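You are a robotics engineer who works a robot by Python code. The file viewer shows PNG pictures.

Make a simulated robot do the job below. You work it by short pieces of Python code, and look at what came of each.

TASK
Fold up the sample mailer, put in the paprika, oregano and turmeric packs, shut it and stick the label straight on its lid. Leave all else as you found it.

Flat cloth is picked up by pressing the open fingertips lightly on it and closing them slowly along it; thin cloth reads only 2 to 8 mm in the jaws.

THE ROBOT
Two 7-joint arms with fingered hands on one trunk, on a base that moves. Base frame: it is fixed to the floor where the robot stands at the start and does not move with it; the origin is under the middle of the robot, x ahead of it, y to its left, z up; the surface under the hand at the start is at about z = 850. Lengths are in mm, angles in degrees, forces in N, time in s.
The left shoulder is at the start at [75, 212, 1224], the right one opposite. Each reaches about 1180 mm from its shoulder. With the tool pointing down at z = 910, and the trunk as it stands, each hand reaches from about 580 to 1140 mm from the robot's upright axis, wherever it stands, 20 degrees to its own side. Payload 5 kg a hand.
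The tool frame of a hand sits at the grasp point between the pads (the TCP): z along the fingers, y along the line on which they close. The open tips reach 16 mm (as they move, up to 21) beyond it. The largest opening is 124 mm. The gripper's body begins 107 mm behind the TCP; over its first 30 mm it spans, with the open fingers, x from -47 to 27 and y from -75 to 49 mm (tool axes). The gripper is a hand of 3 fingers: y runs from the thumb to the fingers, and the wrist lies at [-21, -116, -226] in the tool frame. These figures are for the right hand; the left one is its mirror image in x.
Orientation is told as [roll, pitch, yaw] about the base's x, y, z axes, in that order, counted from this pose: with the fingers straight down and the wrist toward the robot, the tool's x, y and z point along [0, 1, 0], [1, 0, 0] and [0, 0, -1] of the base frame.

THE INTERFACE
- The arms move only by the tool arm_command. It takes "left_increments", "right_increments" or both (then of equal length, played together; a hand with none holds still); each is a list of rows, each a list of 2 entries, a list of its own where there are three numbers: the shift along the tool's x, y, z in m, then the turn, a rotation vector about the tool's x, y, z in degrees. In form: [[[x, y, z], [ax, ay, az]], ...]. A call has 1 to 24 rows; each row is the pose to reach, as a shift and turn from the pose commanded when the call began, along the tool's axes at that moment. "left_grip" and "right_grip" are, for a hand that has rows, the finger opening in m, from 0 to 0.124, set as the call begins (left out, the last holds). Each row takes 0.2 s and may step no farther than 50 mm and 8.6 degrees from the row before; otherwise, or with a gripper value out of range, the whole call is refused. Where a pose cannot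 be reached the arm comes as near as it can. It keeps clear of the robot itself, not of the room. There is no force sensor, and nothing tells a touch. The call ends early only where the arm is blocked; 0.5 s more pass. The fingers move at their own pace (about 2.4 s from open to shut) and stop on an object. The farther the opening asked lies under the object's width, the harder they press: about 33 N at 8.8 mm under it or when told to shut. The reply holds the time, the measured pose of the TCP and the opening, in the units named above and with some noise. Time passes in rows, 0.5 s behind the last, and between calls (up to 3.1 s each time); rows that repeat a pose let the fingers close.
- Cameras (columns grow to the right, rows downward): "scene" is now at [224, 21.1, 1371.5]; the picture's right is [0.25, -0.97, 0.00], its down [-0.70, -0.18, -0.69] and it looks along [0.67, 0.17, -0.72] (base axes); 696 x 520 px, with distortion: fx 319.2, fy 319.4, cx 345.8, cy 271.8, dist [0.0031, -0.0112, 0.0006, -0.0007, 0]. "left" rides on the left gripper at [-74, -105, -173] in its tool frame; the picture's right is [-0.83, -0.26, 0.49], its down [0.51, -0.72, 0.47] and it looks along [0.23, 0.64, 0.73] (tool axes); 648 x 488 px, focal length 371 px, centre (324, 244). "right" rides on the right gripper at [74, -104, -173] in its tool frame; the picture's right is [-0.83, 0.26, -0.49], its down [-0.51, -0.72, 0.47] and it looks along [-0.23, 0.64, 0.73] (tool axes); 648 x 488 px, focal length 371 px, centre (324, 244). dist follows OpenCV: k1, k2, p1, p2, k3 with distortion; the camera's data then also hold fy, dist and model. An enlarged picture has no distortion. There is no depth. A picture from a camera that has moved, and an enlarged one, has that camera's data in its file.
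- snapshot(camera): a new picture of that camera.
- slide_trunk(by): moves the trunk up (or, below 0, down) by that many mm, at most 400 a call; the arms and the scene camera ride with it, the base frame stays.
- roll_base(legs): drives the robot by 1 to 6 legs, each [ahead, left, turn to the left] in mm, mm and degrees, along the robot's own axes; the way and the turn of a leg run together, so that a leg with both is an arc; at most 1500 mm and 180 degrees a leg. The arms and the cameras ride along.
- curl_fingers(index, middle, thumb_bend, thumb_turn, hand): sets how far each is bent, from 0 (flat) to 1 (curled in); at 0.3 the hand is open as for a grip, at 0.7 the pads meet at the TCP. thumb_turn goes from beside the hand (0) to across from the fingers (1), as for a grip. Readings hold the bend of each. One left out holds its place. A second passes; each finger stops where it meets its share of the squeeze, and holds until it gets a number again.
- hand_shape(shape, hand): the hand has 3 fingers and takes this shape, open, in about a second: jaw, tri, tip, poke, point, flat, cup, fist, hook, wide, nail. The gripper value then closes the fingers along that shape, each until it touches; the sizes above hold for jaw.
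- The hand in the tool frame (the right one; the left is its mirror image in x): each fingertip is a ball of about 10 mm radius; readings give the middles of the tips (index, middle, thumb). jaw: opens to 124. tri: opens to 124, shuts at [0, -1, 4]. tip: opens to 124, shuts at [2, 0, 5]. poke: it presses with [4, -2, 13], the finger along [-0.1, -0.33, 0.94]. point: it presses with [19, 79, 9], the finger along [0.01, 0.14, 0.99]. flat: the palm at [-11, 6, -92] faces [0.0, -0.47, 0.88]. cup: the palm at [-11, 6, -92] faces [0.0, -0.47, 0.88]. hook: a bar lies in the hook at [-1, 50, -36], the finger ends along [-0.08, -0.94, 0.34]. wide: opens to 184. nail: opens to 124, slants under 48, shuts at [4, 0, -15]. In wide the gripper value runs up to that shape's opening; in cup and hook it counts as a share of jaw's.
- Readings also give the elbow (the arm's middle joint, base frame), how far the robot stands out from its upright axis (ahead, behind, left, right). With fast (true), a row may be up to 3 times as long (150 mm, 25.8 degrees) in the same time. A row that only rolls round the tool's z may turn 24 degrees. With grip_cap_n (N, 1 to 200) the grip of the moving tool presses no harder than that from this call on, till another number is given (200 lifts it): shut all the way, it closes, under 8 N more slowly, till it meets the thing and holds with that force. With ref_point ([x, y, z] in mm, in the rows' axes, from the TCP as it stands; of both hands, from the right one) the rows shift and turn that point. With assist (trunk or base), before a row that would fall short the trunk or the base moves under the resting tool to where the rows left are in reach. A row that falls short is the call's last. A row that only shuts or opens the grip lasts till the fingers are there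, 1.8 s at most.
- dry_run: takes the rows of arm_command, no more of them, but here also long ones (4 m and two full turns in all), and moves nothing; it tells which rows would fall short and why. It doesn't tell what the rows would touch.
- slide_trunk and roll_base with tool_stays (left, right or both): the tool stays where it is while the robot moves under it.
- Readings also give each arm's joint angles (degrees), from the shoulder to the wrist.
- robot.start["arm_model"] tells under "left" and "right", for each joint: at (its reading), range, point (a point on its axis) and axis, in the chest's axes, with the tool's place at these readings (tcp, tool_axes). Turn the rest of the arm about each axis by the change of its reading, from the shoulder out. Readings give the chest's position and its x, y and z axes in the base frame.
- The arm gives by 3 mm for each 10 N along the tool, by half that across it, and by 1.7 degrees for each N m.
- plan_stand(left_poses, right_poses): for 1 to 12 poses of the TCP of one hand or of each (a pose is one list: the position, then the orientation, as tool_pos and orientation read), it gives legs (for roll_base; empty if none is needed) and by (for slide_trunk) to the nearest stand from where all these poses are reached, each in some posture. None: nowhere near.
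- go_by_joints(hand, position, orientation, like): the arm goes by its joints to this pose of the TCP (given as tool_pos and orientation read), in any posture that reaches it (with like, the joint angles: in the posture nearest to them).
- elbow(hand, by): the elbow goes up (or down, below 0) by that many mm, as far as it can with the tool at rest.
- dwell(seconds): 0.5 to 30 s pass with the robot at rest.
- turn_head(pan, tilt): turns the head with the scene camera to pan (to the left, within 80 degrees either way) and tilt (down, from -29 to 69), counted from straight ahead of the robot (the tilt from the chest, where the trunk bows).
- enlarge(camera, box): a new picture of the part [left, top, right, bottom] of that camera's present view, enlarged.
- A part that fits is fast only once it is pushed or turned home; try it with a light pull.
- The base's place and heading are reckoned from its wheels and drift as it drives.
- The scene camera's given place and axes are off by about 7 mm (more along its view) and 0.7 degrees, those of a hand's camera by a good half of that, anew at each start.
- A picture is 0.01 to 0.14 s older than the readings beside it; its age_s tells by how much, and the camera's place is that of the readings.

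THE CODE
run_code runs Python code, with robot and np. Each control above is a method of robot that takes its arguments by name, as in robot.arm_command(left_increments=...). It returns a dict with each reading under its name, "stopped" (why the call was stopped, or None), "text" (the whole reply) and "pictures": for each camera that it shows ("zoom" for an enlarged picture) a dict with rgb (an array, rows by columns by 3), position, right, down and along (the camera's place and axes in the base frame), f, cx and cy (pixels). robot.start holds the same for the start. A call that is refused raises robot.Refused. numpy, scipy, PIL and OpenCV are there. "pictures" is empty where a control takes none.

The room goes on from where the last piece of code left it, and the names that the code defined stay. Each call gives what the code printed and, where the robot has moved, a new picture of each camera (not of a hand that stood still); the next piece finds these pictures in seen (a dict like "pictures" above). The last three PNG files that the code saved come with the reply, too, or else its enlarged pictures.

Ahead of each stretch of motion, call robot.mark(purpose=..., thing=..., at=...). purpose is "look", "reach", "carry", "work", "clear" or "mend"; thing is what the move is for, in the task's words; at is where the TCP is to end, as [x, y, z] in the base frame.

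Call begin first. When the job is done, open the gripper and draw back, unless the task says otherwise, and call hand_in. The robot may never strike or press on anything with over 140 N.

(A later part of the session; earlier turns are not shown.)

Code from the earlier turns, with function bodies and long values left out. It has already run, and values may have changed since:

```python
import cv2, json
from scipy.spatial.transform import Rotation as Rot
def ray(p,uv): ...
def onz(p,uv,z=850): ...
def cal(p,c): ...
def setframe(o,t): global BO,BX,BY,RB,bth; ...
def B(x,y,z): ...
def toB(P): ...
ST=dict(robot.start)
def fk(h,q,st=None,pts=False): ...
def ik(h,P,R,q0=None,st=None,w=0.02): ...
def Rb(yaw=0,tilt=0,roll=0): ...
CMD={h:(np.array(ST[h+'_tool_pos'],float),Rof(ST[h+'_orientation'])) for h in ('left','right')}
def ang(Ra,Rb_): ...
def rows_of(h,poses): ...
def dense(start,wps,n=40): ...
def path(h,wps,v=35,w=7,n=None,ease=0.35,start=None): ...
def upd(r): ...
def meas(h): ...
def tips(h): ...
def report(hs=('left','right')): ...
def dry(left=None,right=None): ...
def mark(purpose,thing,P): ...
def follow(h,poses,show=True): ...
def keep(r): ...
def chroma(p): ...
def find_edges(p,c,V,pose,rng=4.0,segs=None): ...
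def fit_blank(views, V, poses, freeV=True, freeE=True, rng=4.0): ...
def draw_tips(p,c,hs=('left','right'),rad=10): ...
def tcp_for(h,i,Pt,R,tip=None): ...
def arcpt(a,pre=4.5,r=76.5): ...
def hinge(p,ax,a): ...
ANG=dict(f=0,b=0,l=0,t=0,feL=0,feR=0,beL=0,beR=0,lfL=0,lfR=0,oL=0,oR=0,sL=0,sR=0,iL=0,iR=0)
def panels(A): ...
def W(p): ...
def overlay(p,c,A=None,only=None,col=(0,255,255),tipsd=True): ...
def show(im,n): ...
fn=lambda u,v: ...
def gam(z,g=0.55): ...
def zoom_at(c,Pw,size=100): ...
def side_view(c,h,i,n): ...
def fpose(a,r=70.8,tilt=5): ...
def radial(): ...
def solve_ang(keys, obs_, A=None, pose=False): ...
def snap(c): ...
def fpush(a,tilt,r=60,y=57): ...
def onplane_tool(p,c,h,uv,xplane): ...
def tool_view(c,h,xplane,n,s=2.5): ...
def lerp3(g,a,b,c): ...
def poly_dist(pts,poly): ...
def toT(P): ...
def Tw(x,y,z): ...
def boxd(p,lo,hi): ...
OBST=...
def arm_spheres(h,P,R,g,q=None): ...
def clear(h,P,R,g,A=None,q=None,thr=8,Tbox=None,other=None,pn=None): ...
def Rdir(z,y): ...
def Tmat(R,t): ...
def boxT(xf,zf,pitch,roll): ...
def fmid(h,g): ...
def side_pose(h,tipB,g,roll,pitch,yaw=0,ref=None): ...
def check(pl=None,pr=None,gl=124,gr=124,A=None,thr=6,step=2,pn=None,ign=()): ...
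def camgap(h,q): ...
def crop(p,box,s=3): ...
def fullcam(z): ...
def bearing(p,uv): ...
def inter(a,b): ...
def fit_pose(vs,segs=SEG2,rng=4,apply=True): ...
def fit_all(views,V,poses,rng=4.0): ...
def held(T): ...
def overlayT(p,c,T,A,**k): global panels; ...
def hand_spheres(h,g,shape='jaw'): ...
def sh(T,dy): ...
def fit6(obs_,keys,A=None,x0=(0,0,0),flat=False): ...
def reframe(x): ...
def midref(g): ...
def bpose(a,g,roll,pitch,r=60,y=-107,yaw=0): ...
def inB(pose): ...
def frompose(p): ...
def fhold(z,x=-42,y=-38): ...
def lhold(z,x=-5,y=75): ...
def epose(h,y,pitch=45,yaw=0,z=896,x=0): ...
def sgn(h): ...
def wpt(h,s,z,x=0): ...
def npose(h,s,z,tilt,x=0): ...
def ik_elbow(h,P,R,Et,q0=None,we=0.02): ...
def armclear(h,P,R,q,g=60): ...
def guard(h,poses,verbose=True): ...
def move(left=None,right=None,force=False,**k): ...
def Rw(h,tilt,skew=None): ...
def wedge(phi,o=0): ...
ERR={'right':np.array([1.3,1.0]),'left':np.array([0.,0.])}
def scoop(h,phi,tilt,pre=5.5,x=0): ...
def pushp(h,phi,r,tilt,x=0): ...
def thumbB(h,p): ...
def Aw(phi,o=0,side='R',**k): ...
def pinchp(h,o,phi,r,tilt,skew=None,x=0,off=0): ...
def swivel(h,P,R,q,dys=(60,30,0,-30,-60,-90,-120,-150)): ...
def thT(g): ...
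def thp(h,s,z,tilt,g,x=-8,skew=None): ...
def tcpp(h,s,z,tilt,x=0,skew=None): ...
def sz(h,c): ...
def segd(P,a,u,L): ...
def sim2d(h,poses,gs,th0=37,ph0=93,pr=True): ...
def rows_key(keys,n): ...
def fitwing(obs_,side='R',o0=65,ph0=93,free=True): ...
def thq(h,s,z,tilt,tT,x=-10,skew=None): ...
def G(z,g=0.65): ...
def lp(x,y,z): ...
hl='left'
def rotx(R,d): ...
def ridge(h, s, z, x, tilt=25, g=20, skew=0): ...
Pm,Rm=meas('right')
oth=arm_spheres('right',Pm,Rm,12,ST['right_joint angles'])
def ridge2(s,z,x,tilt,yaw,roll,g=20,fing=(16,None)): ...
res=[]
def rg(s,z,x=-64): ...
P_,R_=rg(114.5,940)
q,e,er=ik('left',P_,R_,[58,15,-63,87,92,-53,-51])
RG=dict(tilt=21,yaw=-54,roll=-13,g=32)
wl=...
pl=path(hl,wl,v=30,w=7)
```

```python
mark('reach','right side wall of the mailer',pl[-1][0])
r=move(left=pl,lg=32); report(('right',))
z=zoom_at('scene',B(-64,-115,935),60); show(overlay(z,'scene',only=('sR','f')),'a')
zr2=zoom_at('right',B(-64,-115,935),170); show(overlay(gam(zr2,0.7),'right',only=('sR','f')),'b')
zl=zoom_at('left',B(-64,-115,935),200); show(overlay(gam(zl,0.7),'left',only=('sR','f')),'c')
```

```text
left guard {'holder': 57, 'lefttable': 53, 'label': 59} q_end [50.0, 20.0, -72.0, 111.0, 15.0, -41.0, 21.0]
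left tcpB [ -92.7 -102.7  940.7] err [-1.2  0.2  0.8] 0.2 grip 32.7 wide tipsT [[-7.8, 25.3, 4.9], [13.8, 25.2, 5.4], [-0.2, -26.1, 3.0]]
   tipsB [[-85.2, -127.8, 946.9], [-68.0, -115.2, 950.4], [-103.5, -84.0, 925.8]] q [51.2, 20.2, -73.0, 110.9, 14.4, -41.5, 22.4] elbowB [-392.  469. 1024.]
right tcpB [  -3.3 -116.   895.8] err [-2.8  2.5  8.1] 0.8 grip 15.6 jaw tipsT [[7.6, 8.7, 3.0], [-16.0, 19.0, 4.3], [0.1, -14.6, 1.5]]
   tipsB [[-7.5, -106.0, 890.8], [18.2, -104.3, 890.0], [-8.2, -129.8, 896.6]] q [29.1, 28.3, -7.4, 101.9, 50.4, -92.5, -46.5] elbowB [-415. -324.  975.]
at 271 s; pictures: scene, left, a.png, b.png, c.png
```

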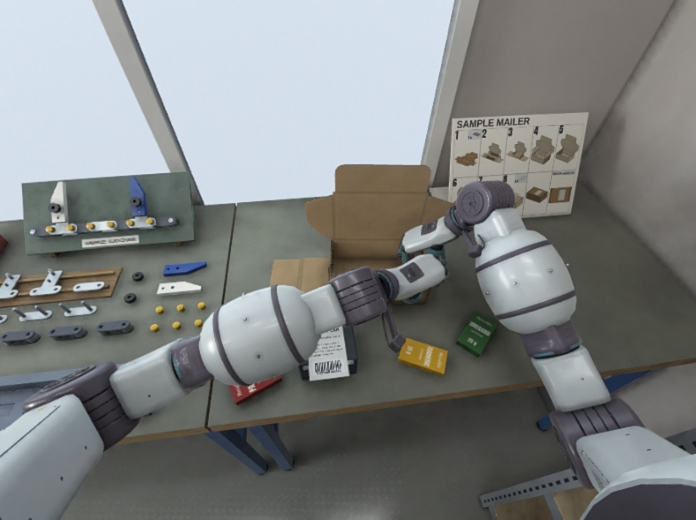

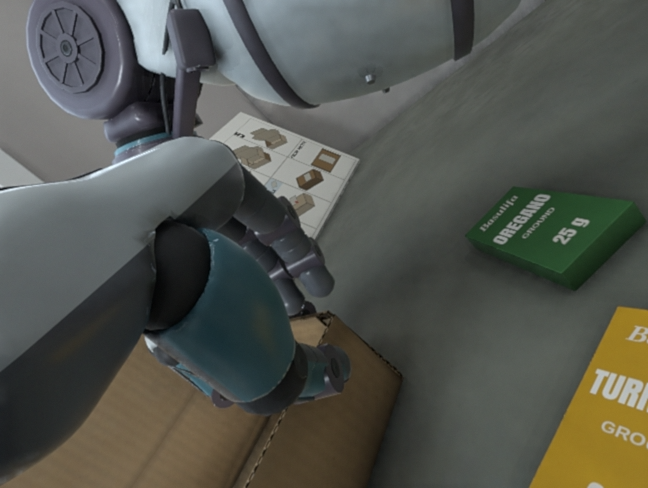

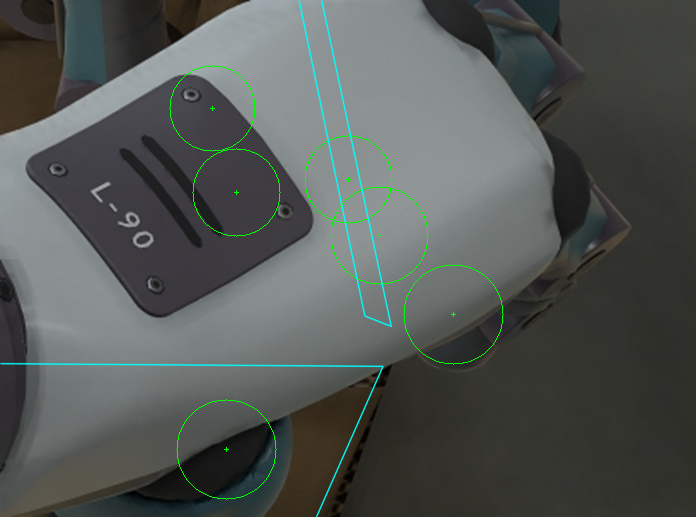

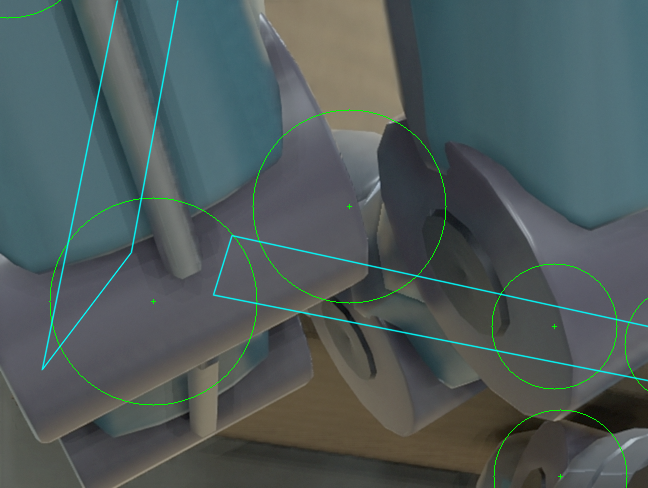

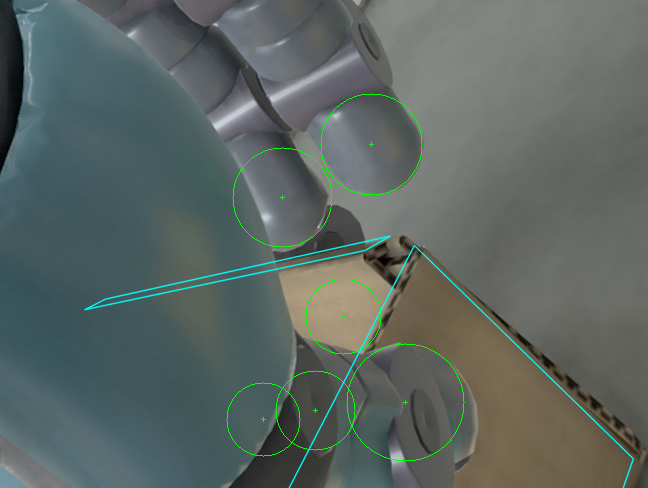

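```python
def press(dz,s=114.3,x=-61.5,k=0.27): return rg(s-0.81*k*max(dz,0),943.5-dz,x-0.59*k*max(dz,0))
pa=[press(-4),press(0),press(4),press(8),press(12)]
mark('work','right side wall of the mailer',pa[-1][0])
r=move(left=pa); report(('right',))
zl=zoom_at('left',B(-64,-115,930),160); show(G(zl),'c')
```

```text
left guard {'holder': 44, 'lefttable': 55, 'label': 47} q_end [50.0, 21.0, -73.0, 109.0, 13.0, -39.0, 22.0]
left tcpB [ -92.  -101.4  928.6] err [-2.1 -1.3  8.2] 1.2 grip 34.9 wide tipsT [[-7.8, 25.3, 4.9], [16.0, 29.6, 5.0], [-0.2, -26.1, 3.0]]
   tipsB [[-84.8, -126.5, 935.3], [-64.1, -115.7, 941.8], [-102.4, -82.8, 913.2]] q [49.5, 20.5, -72.8, 109.7, 12.4, -38.7, 22.0] elbowB [-401.  465. 1016.]
right tcpB [  -2.4 -117.1  893. ] err [-1.9  1.4  5.3] 0.6 grip 15.5 jaw tipsT [[8.5, 10.1, 3.6], [-16.0, 19.0, 4.3], [-0.2, -12.7, 3.0]]
   tipsB [[-6.9, -105.6, 887.1], [19.2, -105.4, 887.2], [-6.4, -129.5, 892.1]] q [29.0, 28.3, -7.4, 101.7, 50.3, -92.4, -46.5] elbowB [-415. -324.  975.]
at 273 s; pictures: scene, left, c.png
```

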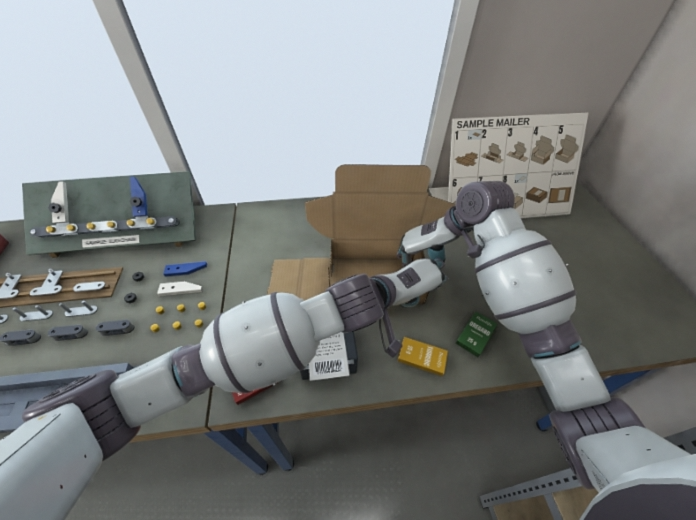

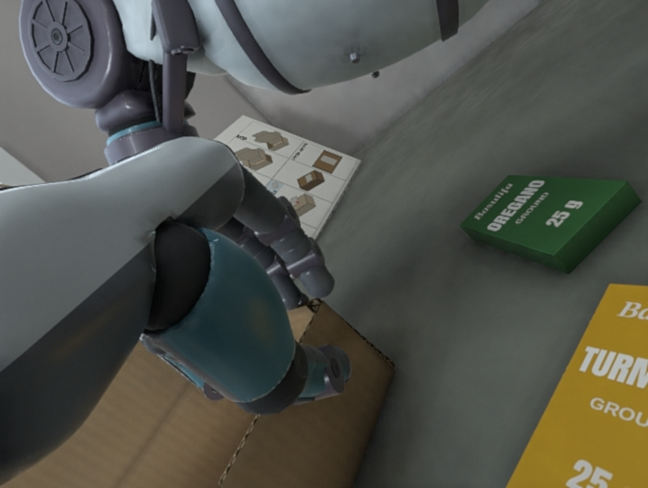

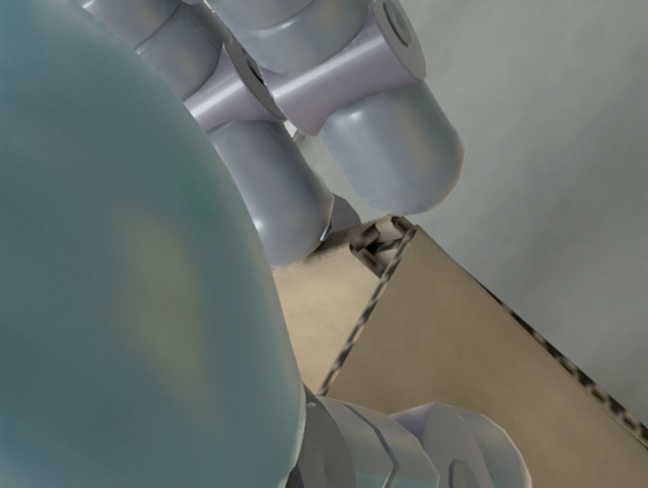

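```python
pa=[press(16,k=0.4),press(20,k=0.45)]
r=move(left=pa); report(('right',))
zl=zoom_at('left',B(-70,-117,930),80); show(G(zl),'c')
zr2=zoom_at('right',B(-50,-117,930),200); show(G(zr2),'b')
```

```text
left guard {'holder': 39, 'lefttable': 54, 'label': 42} q_end [49.0, 21.0, -73.0, 109.0, 13.0, -38.0, 22.0]
left tcpB [-93.9 -98.  927.6] err [-0.7 -2.6 15.2] 2.5 grip 34.8 wide tipsT [[-8.0, 26.1, 4.9], [16.2, 32.9, 7.6], [-0.2, -26.1, 3.0]]
   tipsB [[-86.7, -123.7, 935.1], [-63.6, -115.4, 941.1], [-104.0, -79.6, 911.8]] q [48.5, 21.1, -72.4, 110.1, 11.2, -37.2, 21.9] elbowB [-409.  474. 1012.]
right tcpB [  -2.5 -117.2  892.7] err [-2.   1.4  5. ] 0.6 grip 16.3 jaw tipsT [[9.0, 9.6, 3.2], [-16.0, 19.0, 4.3], [-1.0, -13.3, 2.5]]
   tipsB [[-7.6, -105.9, 887.2], [19.1, -105.5, 886.9], [-5.9, -130.3, 892.4]] q [29.0, 28.3, -7.5, 101.6, 50.3, -92.4, -46.6] elbowB [-415. -324.  975.]
at 274 s; pictures: scene, left, c.png, b.png
```

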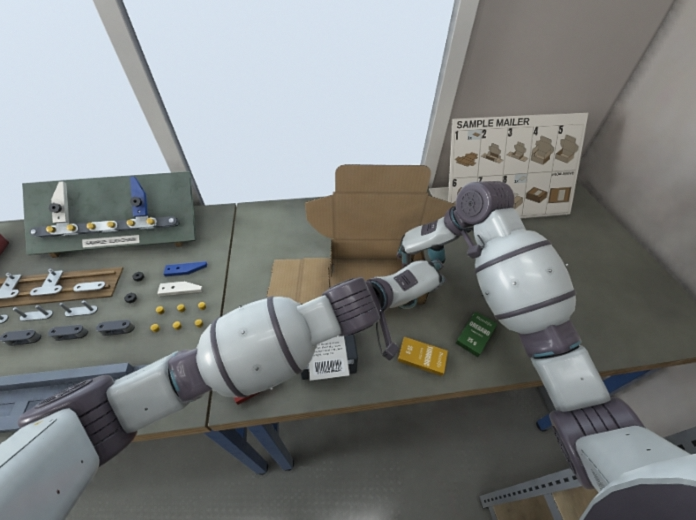

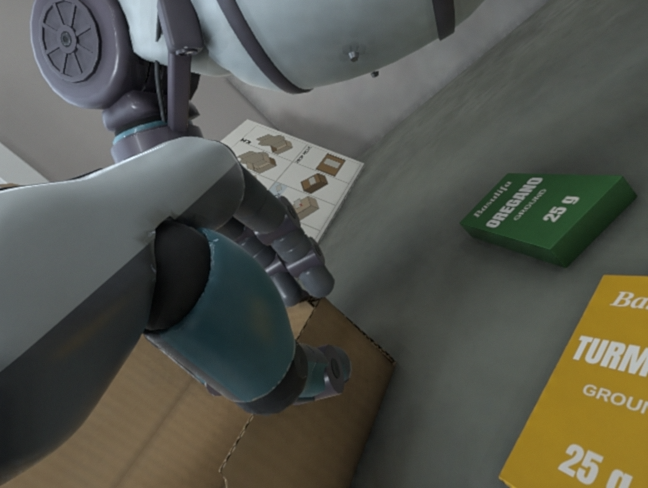

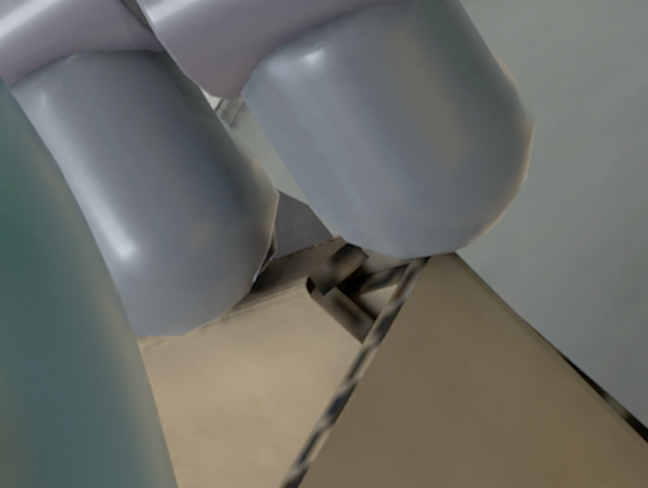

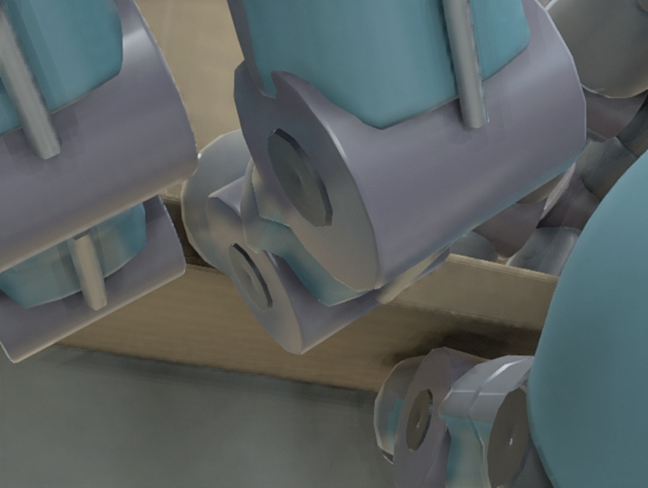

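```python
def onx(p,uv,xb):
    o,d=ray(p,uv); o=toB(o); d=d@RB; return (o+d*(xb-o[0])/d[0]).round(1)
L=cal(zl,'left')
for uv in ((312,283),(358,250),(322,293),(368,335),(345,238),(308,280)): print(uv,onx(L,uv,-74))
print(onx(L,(420,262),-84.5),onx(L,(285,488),-84.5))
im=overlay(gam(zl,0.6),'left',dict(ANG,oR=90,sR=90,iR=90),only=('sR','iR','oR','f')); show(im,'a')
```

```text
(312, 283) [ -74.  -111.8  931. ]
(358, 250) [ -74.  -116.8  929.1]
(322, 293) [ -74.  -111.7  929.8]
(368, 335) [ -74.  -111.6  924.6]
(345, 238) [ -74.  -116.8  930.6]
(308, 280) [ -74.  -111.8  931.4]
[ -84.5 -113.9  928.1] [-84.5 -92.2 928.3]
at 274 s; pictures: a.png
```

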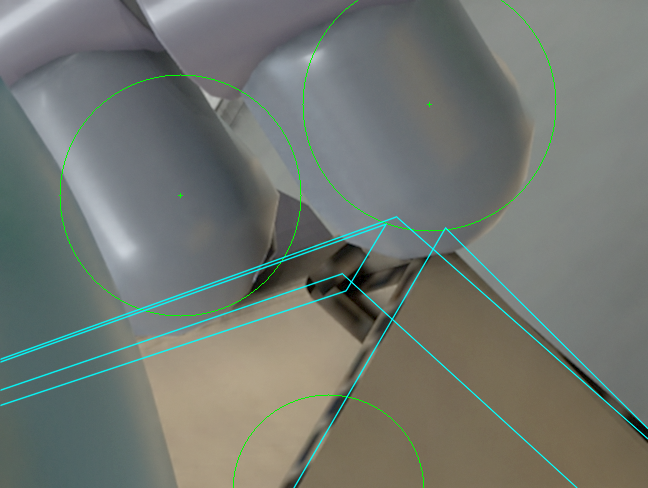

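```python
wl=[rg(110,950,-66),rg(85,975,-72),(B(-50,60,985),Rb(-75,14)),(B(-10,150,985),Rb(-90,14))]
pl=path(hl,wl,v=34,w=7)
check(pl=pl[1:],gl=32,gr=10,thr=12,step=1)
mark('clear','right side wall of the mailer',pl[-1][0])
r=move(left=pl); report(('right',))
zl=zoom_at('left',B(0,-114,865),170); show(G(zl,0.55),'a')
zs=zoom_at('scene',B(-76,-118,926),25); show(G(zs),'b')
```

```text
n 10 {'L:middle/OTHER': (12.0, 0)}
   left [72.0, 34.0, -70.0, 87.0, 109.0, -61.0, -60.0] elbow [-345.  580. 1178.]
left guard {'holder': 54, 'lefttable': 58, 'label': 57} q_end [72.0, 34.0, -70.0, 87.0, 109.0, -61.0, -60.0]
left tcpB [ -9.8 150.  985.7] err [0.2 0.  0.7] 0.2 grip 33.0 wide tipsT [[-8.0, 26.1, 4.9], [16.2, 26.3, 4.9], [-0.2, -26.1, 3.0]]
   tipsB [[-17.8, 123.5, 987.2], [6.4, 123.3, 987.2], [-10.0, 174.7, 976.6]] q [75.8, 34.8, -76.1, 87.2, 113.2, -57.7, -61.6] elbowB [-335.  586. 1204.]
right tcpB [  -1.5 -115.4  892.8] err [-1.   3.1  5.1] 0.6 grip 16.5 jaw tipsT [[9.0, 9.6, 3.2], [-16.0, 19.0, 4.3], [0.1, -12.8, 1.5]]
   tipsB [[-6.7, -104.1, 887.3], [20.0, -103.7, 887.0], [-5.9, -127.5, 893.3]] q [28.9, 28.3, -7.4, 101.8, 50.3, -92.5, -46.4] elbowB [-415. -324.  975.]
at 277 s; pictures: scene, left, a.png, b.png
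```

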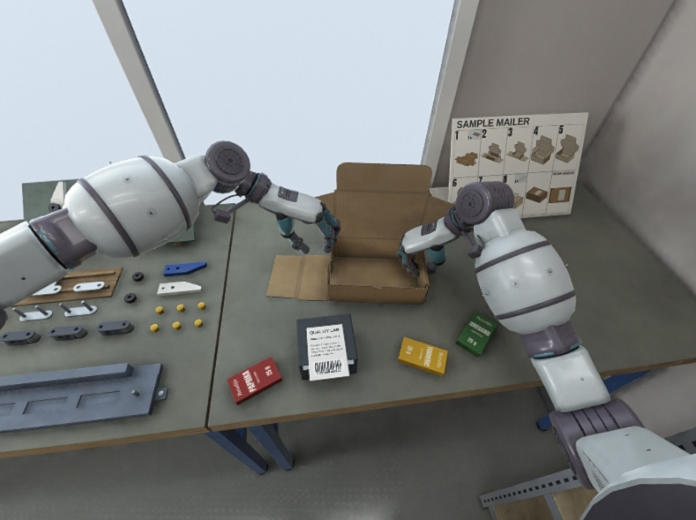

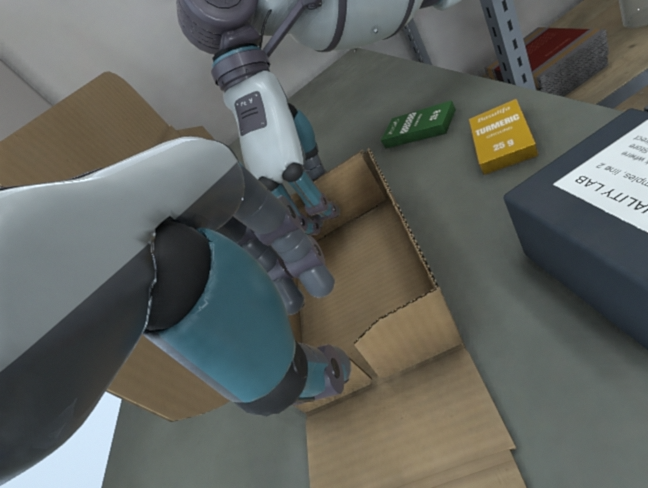

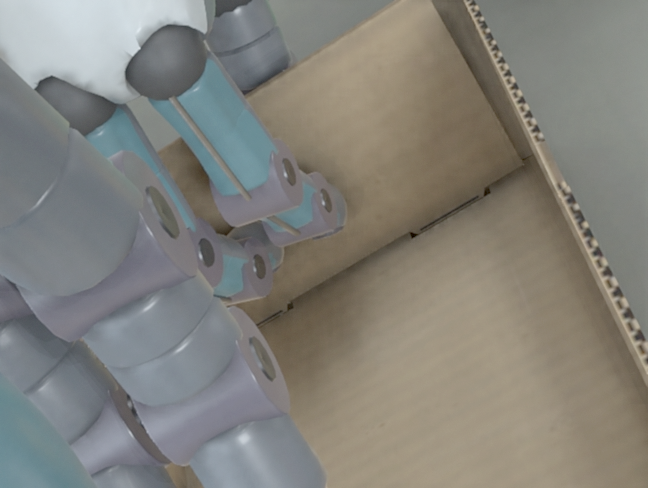

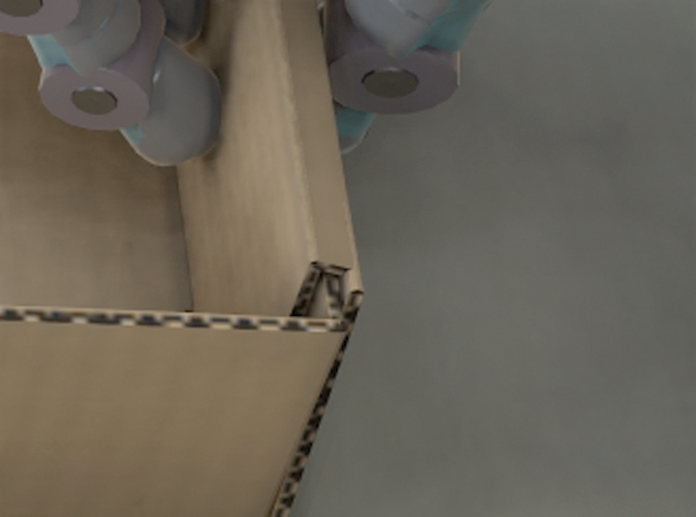

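```python
P0,R0_=CMD['right']
pa=[(P0,R0_)]*2+[(P0+np.array([0,0,d]),R0_) for d in (2,5)]
mark('clear','right side wall of the mailer',pa[-1][0])
r=move(right=pa,rg=34)
zl=zoom_at('left',B(0,-114,865),170); show(G(zl,0.55),'a')
zs=zoom_at('scene',B(-76,-118,926),25); show(G(zs),'b')
```

```text
right guard {'rack': 47} q_end [29.0, 28.0, -8.0, 102.0, 50.0, -93.0, -46.0]
right tcpB [  -2.5 -118.4  893.6] err [-2.   0.1  0.9] 0.4 grip 33.9 jaw tipsT [[8.7, 27.7, 4.8], [-16.4, 26.9, 4.9], [-0.1, -27.3, 4.0]]
   tipsB [[-1.1, -90.7, 883.7], [22.2, -99.7, 885.8], [-11.5, -144.4, 894.1]] q [28.9, 27.9, -7.0, 101.8, 49.9, -93.1, -46.6] elbowB [-419. -322.  974.]
at 280 s; pictures: scene, right, a.png, b.png
```

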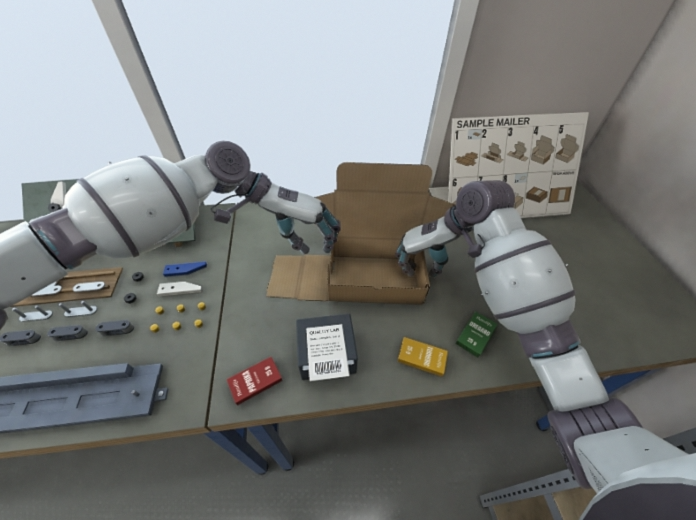

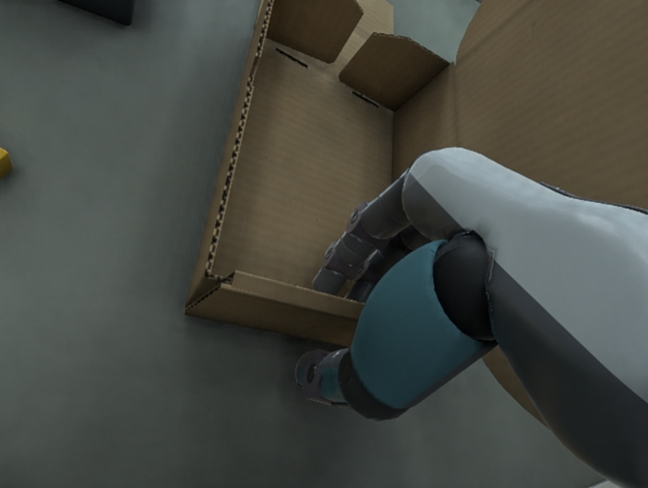

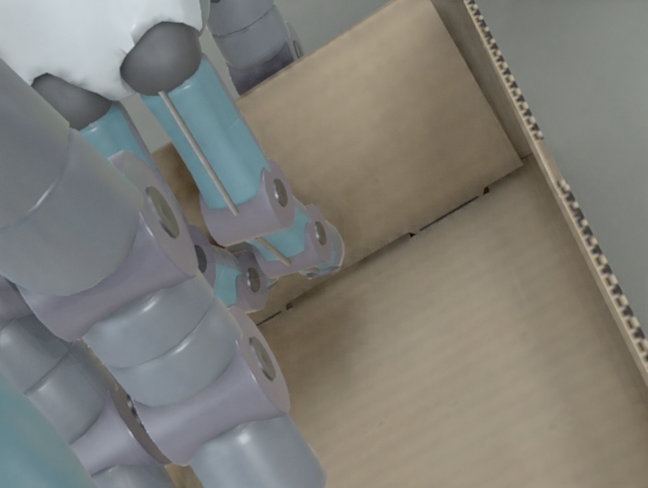

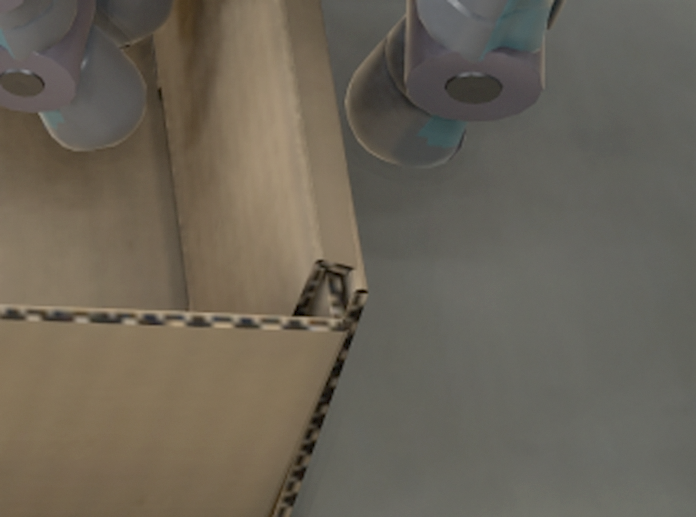

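```python
ANG.update(oR=89,sR=76,iR=105)
z=zoom_at('scene',B(0,60,900),220); show(overlay(z,'scene'),'a')
pl_=snap('left'); pr_=snap('right'); show(cv2.resize(overlay(gam(pr_,0.8),'right'),None,fx=1.5,fy=1.5),'b'); show(cv2.resize(overlay(pl_,'left'),None,fx=1.5,fy=1.5),'c')
```

```text
at 280 s; pictures: a.png, b.png, c.png
```

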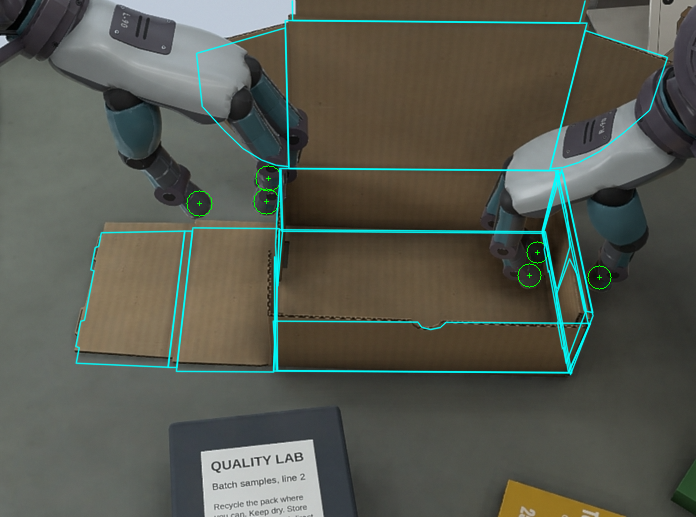

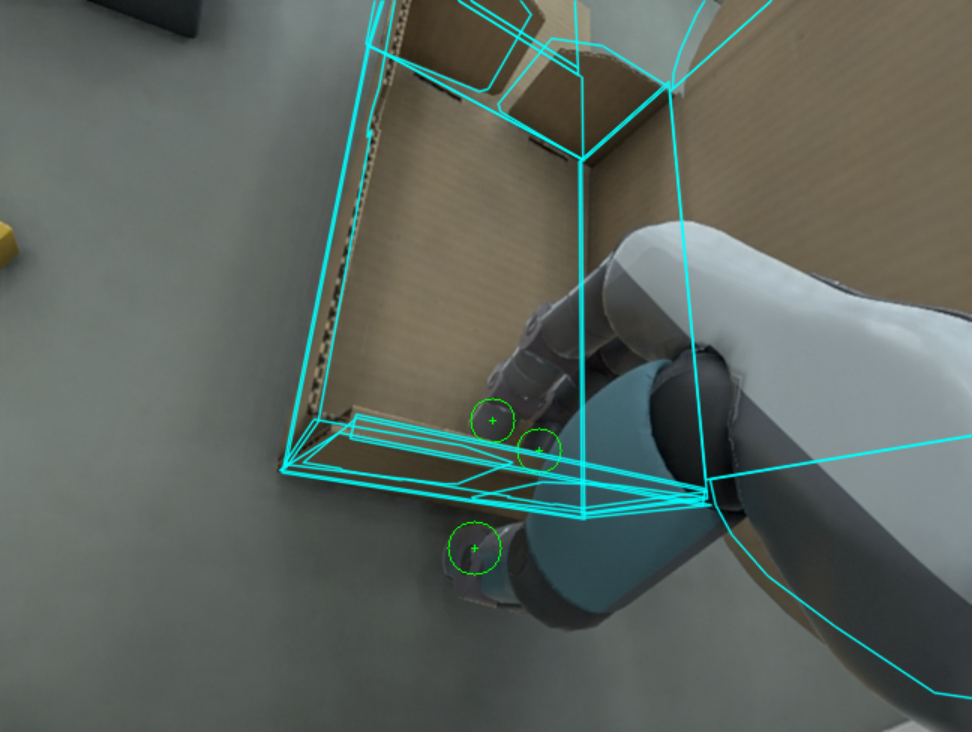

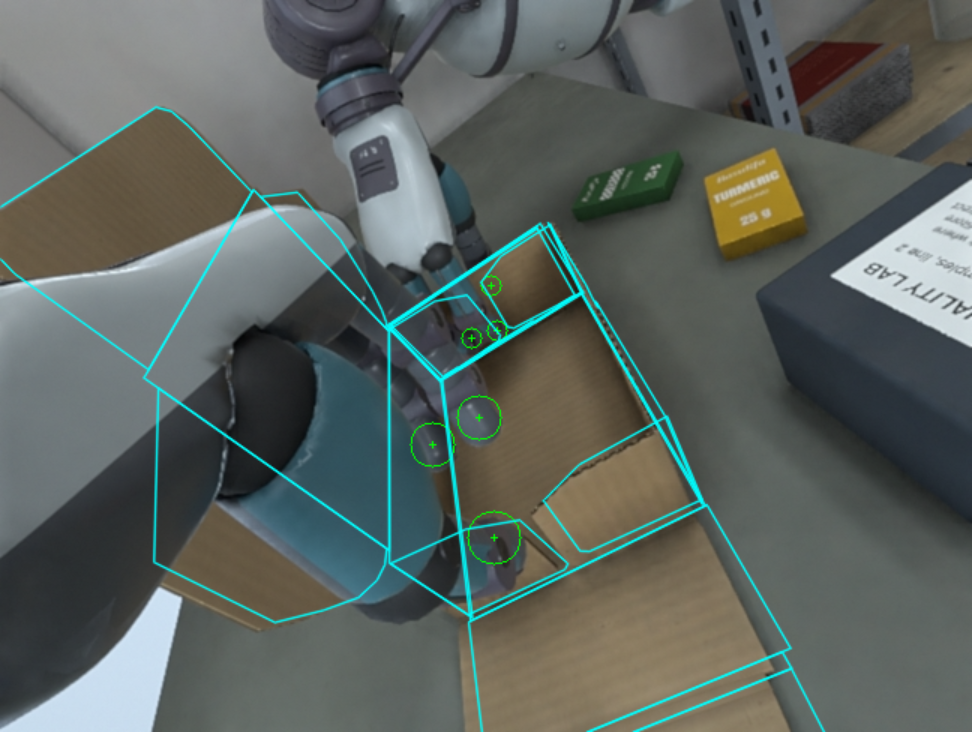

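```python
print(OBST)
reframe([2.8,0,-1.4])
def rhold(z,x=-8,y=-48,tilt=-2): return (B(x,y,z),Rw('right',tilt,18))
P0,R0_=CMD['right']
wr=[(P0+np.array([0,0,48])+RB@np.array([0,1.5,0]),Rw('right',-6,20)),rhold(950,-3,-108,-5),rhold(950,-6,-62,-3),rhold(925,-8,-50),rhold(872),rhold(861.5)]
pr=path('right',wr,v=17)
wl=[(B(-4,225,960),Rb(-90,8)),(wpt('left',262,905,0),Rw('left',5))]
pl=path('left',wl,n=len(pr)//2)
check(pl=pl,pr=pr,gl=40,gr=34,thr=10,step=1,ign=('/base','/table'))
guard('right',pr); guard('left',pl)
```

```text
{'table': ((-372, -900, 800), (335, 1200, 850)), 'holder': ((-304, 127, 850), (-192, 247, 924)), 'window': ((382, -900, 700), (400, 900, 2000)), 'turmeric': ((-328, -85, 850), (-228, 32, 872)), 'oregano': ((-298, -235, 850), (-182, -110, 872)), 'paprika': ((-335, 290, 850), (-238, 410, 872)), 'lefttable': ((-340, 480, 850), (335, 1200, 905)), 'rack': ((-1400, -900, 0), (-521, -339, 2000)), 'label': ((-336, 149, 920), (-220, 227, 926))}
n 14 {'R:middle_tip/beR': (9.0, 0), 'R:middle_tip/oR': (10.0, 0), 'R:middle_tip/iR': (6.0, 0), 'R:middle_tip/sR': (7.0, 2), 'R:thumb_tip/oR': (9.0, 4), 'R:thumb_tip/sR': (6.0, 5), 'R:thumb_tip/iR': (6.0, 5), 'R:thumb_base/sR': (7.0, 13), 'R:thumb_base/iR': (8.0, 13), 'R:thumb_base/feR': (9.0, 13)}
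   left [75.0, 37.0, -79.0, 78.0, 111.0, -63.0, -72.0] elbow [-369.  592. 1197.]
   right [27.0, 22.0, -8.0, 100.0, 51.0, -88.0, -47.0] elbow [-427. -291.  951.]
right guard {'rack': 50} q_end [27.0, 22.0, -8.0, 100.0, 51.0, -88.0, -47.0]
left guard {} q_end [75.0, 37.0, -79.0, 78.0, 111.0, -63.0, -72.0]
at 280 s; pictures: none, as the robot has not moved
```

```python
wr=[(P0+np.array([0,0,52])+RB@np.array([0,2.5,0]),Rw('right',-6,20)),rhold(955,-3,-106,-5),rhold(955,-6,-62,-3),rhold(925,-8,-48),rhold(872,y=-46),rhold(861,y=-46)]
pr=path('right',wr,v=17)
mark('reach','floor and left side wall of the mailer',pr[-1][0])
r=move(left=pl,right=pr)
r=upd(robot.hand_shape(shape='nail',hand='left')); report(('left',))
z=zoom_at('scene',B(0,60,900),240); show(overlay(z,'scene'),'a')
pl_=snap('left'); pr_=snap('right'); show(cv2.resize(overlay(gam(pr_,0.8),'right'),None,fx=1.5,fy=1.5),'b'); show(cv2.resize(overlay(pl_,'left'),None,fx=1.5,fy=1.5),'c')
```

```text
left guard {} q_end [75.0, 37.0, -79.0, 78.0, 111.0, -63.0, -72.0]
right guard {'rack': 50} q_end [27.0, 22.0, -8.0, 100.0, 51.0, -87.0, -47.0]
left tcpB [5.000e-01 2.607e+02 9.074e+02] err [ 0.5 -1.3  2.4] 0.2 grip 33.0 wide tipsT [[-8.0, 26.1, 4.9], [16.2, 26.3, 4.9], [-0.2, -26.1, 3.0]]
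   tipsB [[-7.6, 234.3, 904.7], [16.6, 234.1, 904.7], [0.3, 286.5, 902.2]] q [74.9, 37.0, -78.7, 78.2, 110.9, -63.2, -71.5] elbowB [-367.  589. 1197.]
right tcpB [-10.4 -45.1 869.3] err [-2.4  0.9  8.3] 1.2 grip 34.6 jaw tipsT [[8.7, 25.1, 3.8], [-16.4, 26.9, 4.9], [-0.1, -27.3, 4.0]]
   tipsB [[-10.8, -18.6, 865.0], [13.6, -24.6, 864.7], [-18.6, -71.1, 865.5]] q [27.2, 22.4, -7.1, 100.3, 52.3, -87.6, -46.9] elbowB [-430. -289.  952.]
left tcpB [-5.000e-01  2.614e+02  9.078e+02] err [-0.5 -0.6  2.8] 0.2 grip 122.2 nail tipsT [[0.4, 69.3, 2.6], [12.4, -3.9, -52.8], [0.6, -71.5, 1.7]]
   tipsB [[-0.2, 192.1, 911.0], [11.9, 269.7, 960.1], [0.2, 332.5, 900.1]] q [74.9, 37.0, -78.7, 78.2, 110.9, -63.2, -71.5] elbowB [-367.  589. 1197.]
at 285 s; pictures: scene, right, left, a.png, b.png, c.png
```

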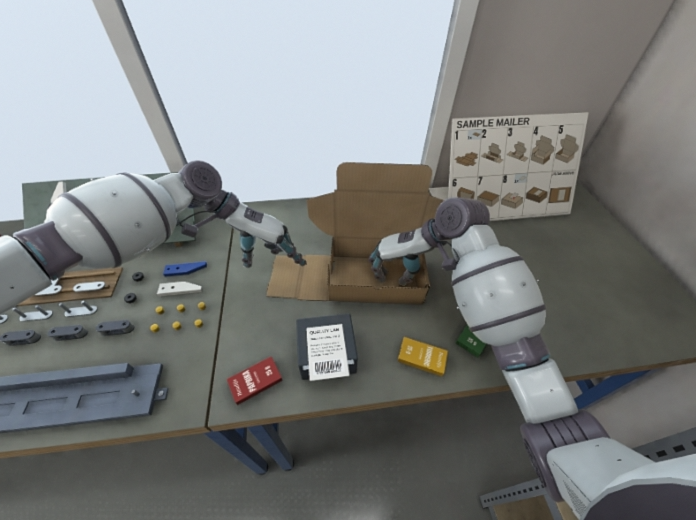

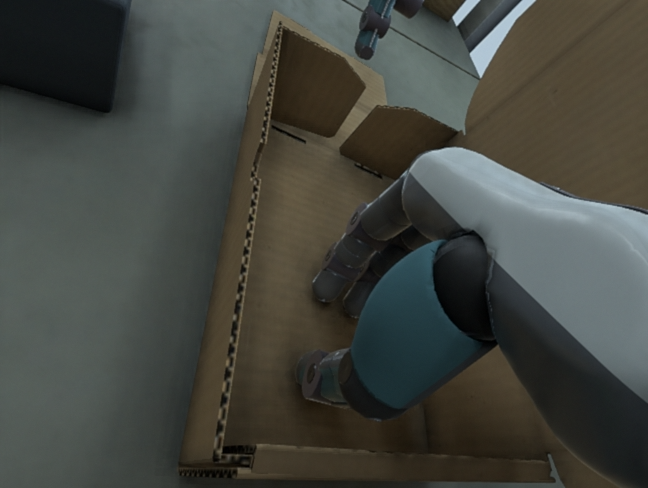

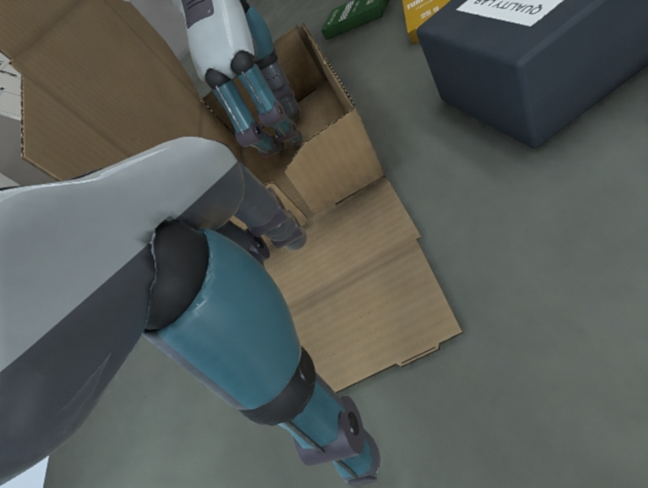

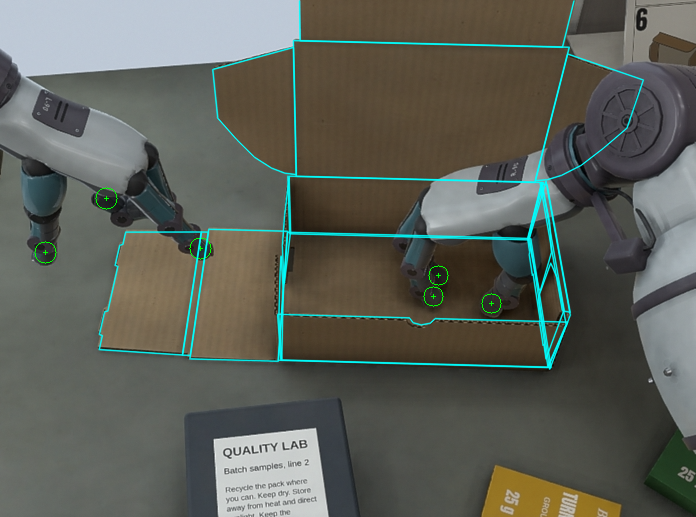

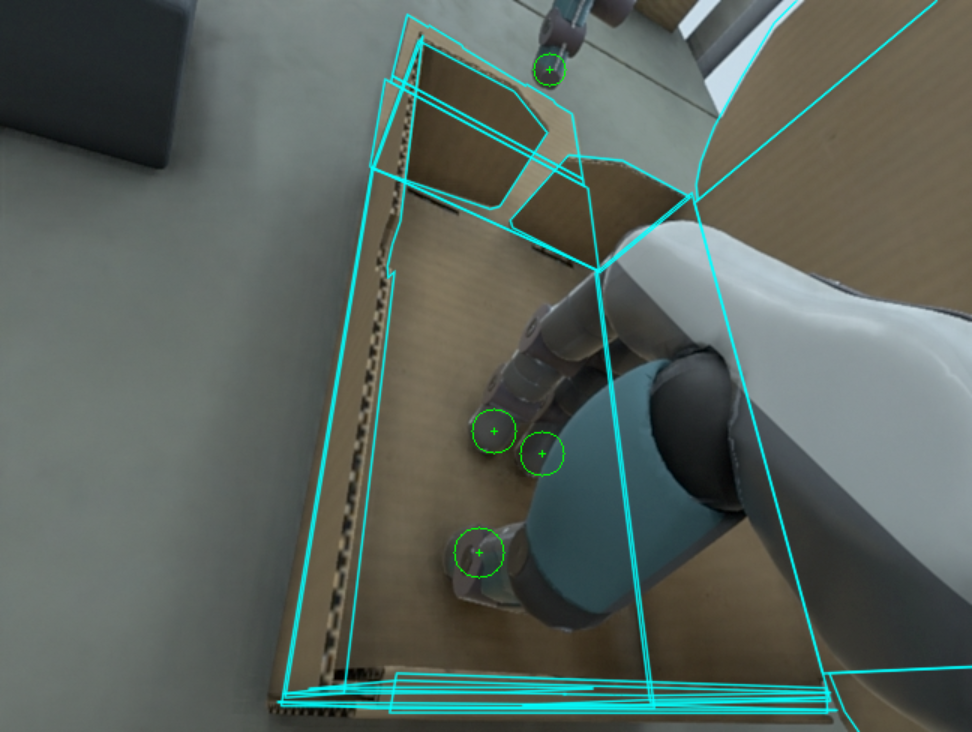

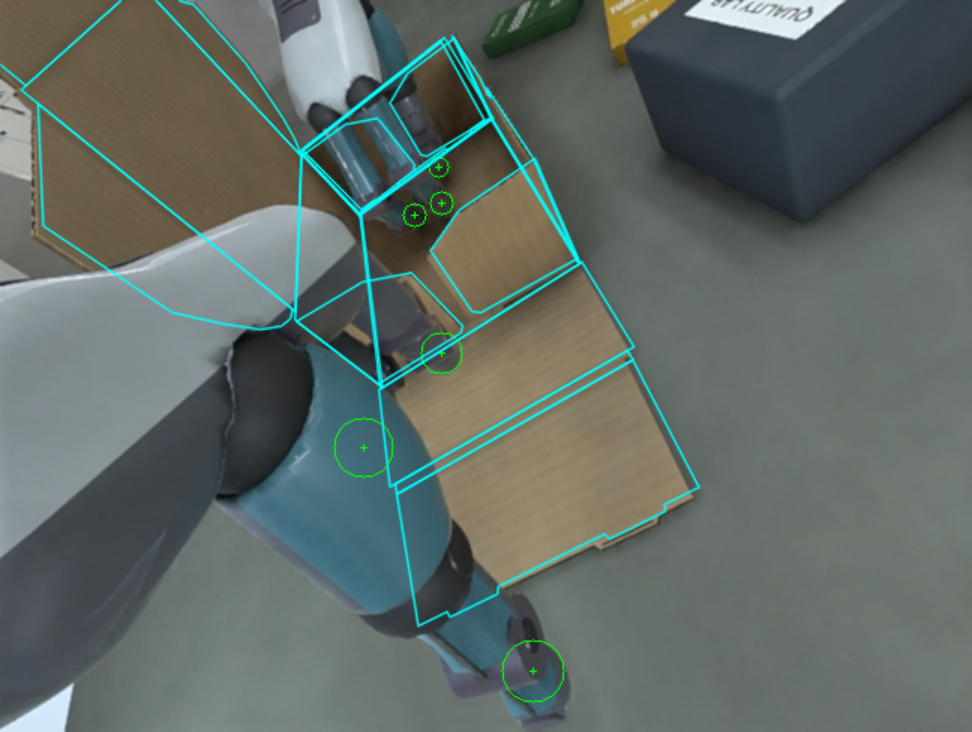

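```python
zl=zoom_at('left',B(-35,282,852),170); show(overlay(gam(zl,0.8),'left',only=('iL',)),'a')
L=cal(pl_,'left')
for uv in ((693,497),(505,588),(626,358),(577,265)): print(toB(onz(L,np.array(uv)/1.5,852)).round(1))
```

```text
[-66.6 283.1 852. ]
[ 23.7 282.5 852. ]
[-71.7 202.9 852. ]
[-74.6 121.  852. ]
at 285 s; pictures: a.png
```

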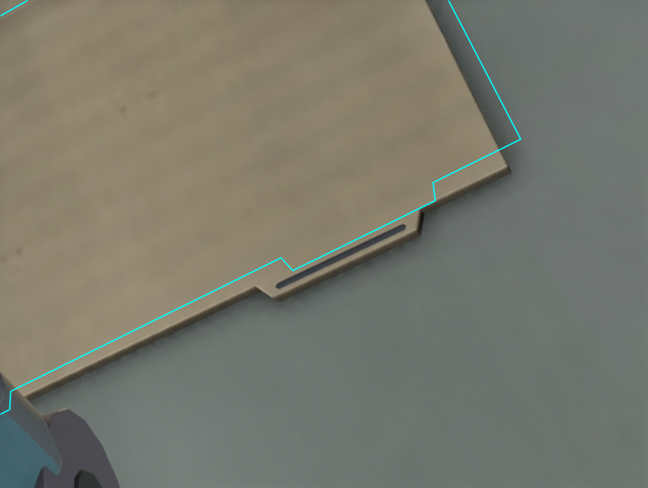

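```python
h='left'; ERR['left']=np.array([3.0,-2.5]); XW=4
pl=path(h,[npose(h,297,871,5,XW)],n=9)
mark('reach','left side wall of the mailer',pl[-1][0])
r=move(left=pl,lg=54)
zl=zoom_at('left',B(0,285,855),200); show(overlay(gam(zl,0.8),'left',only=('iL',)),'a')
```

```text
left guard {} q_end [72.0, 35.0, -79.0, 74.0, 111.0, -62.0, -75.0]
left tcpB [  6.3 258.6 865. ] err [ 0.2 -0.2  1.9] 0.2 grip 54.4 nail tipsT [[-2.0, 36.6, -8.9], [12.8, -3.9, -56.3], [-1.9, -36.7, -10.6]]
   tipsB [[4.2, 222.9, 876.9], [19.1, 267.2, 920.8], [4.4, 296.1, 872.5]] q [72.6, 34.7, -79.1, 73.8, 110.7, -62.0, -75.1] elbowB [-361.  575. 1178.]
at 288 s; pictures: scene, left, a.png
```

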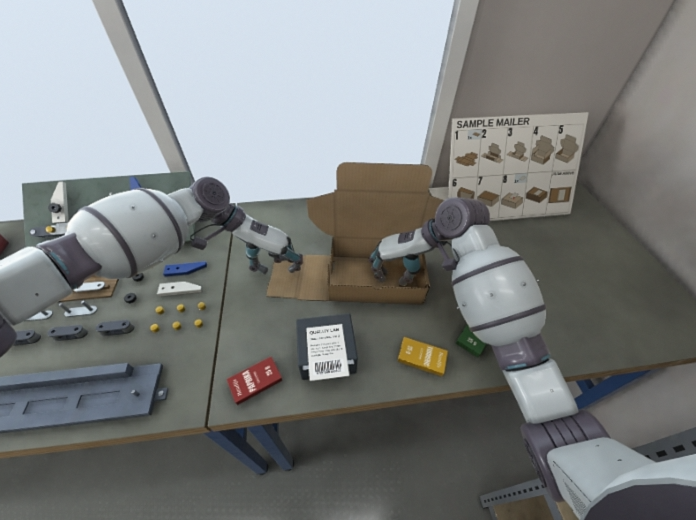

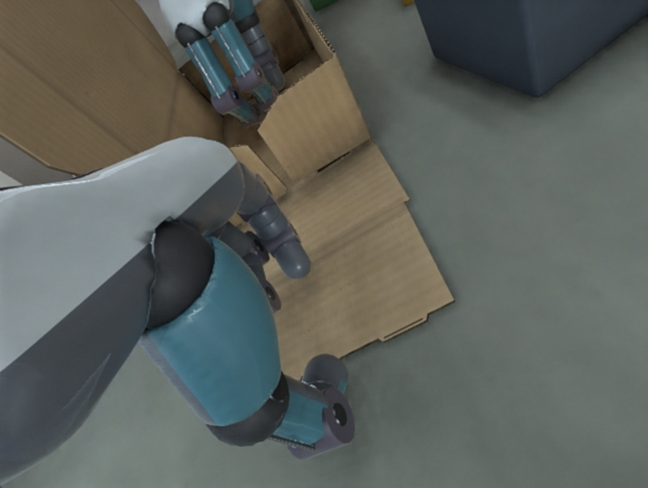

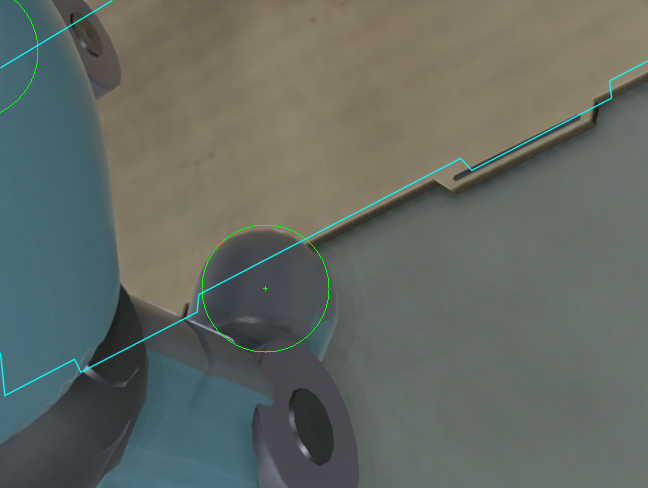

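```python
ERR['left']=np.array([3.6,-2.8])
def sc(f,t): return scoop(h,f,t,x=XW)
p1=[npose(h,295.5,864,5,XW),npose(h,292.5,858.5,5,XW),npose(h,288,858.2,5,XW),sc(0,5),sc(2,5)]+path(h,[sc(f,t) for f,t in ((8,5.5),(16,6.5),(25,8),(35,10))],v=9,w=4,start=sc(2,5),ease=0.2)
mark('work','left side wall of the mailer',p1[-1][0])
r=move(left=p1); report(('right',))
z=zoom_at('scene',B(0,200,880),170)
a=overlay(z,'scene',Aw(35,0,'L')); show(a,'a')
```

```text
left guard {} q_end [72.0, 35.0, -77.0, 75.0, 114.0, -62.0, -75.0]
left tcpB [  6.3 235.3 897.1] err [0.2 3.2 2.1] 0.6 grip 54.1 nail tipsT [[-2.0, 36.6, -8.9], [12.8, -3.9, -56.3], [-2.0, -38.4, -11.4]]
   tipsB [[4.1, 200.6, 911.9], [18.8, 248.4, 952.0], [4.3, 275.0, 902.0]] q [72.4, 34.9, -76.6, 75.8, 113.6, -62.2, -74.8] elbowB [-365.  578. 1178.]
right tcpB [-10.3 -44.3 869.4] err [-2.3  1.7  8.4] 1.0 grip 34.0 jaw tipsT [[8.0, 25.5, 5.1], [-16.4, 26.9, 4.9], [-0.1, -27.3, 4.0]]
   tipsB [[-10.0, -17.7, 863.7], [13.7, -23.8, 864.8], [-18.4, -70.4, 865.7]] q [27.3, 22.5, -7.1, 100.3, 52.3, -87.7, -47.0] elbowB [-430. -293.  951.]
at 291 s; pictures: scene, left, a.png
```

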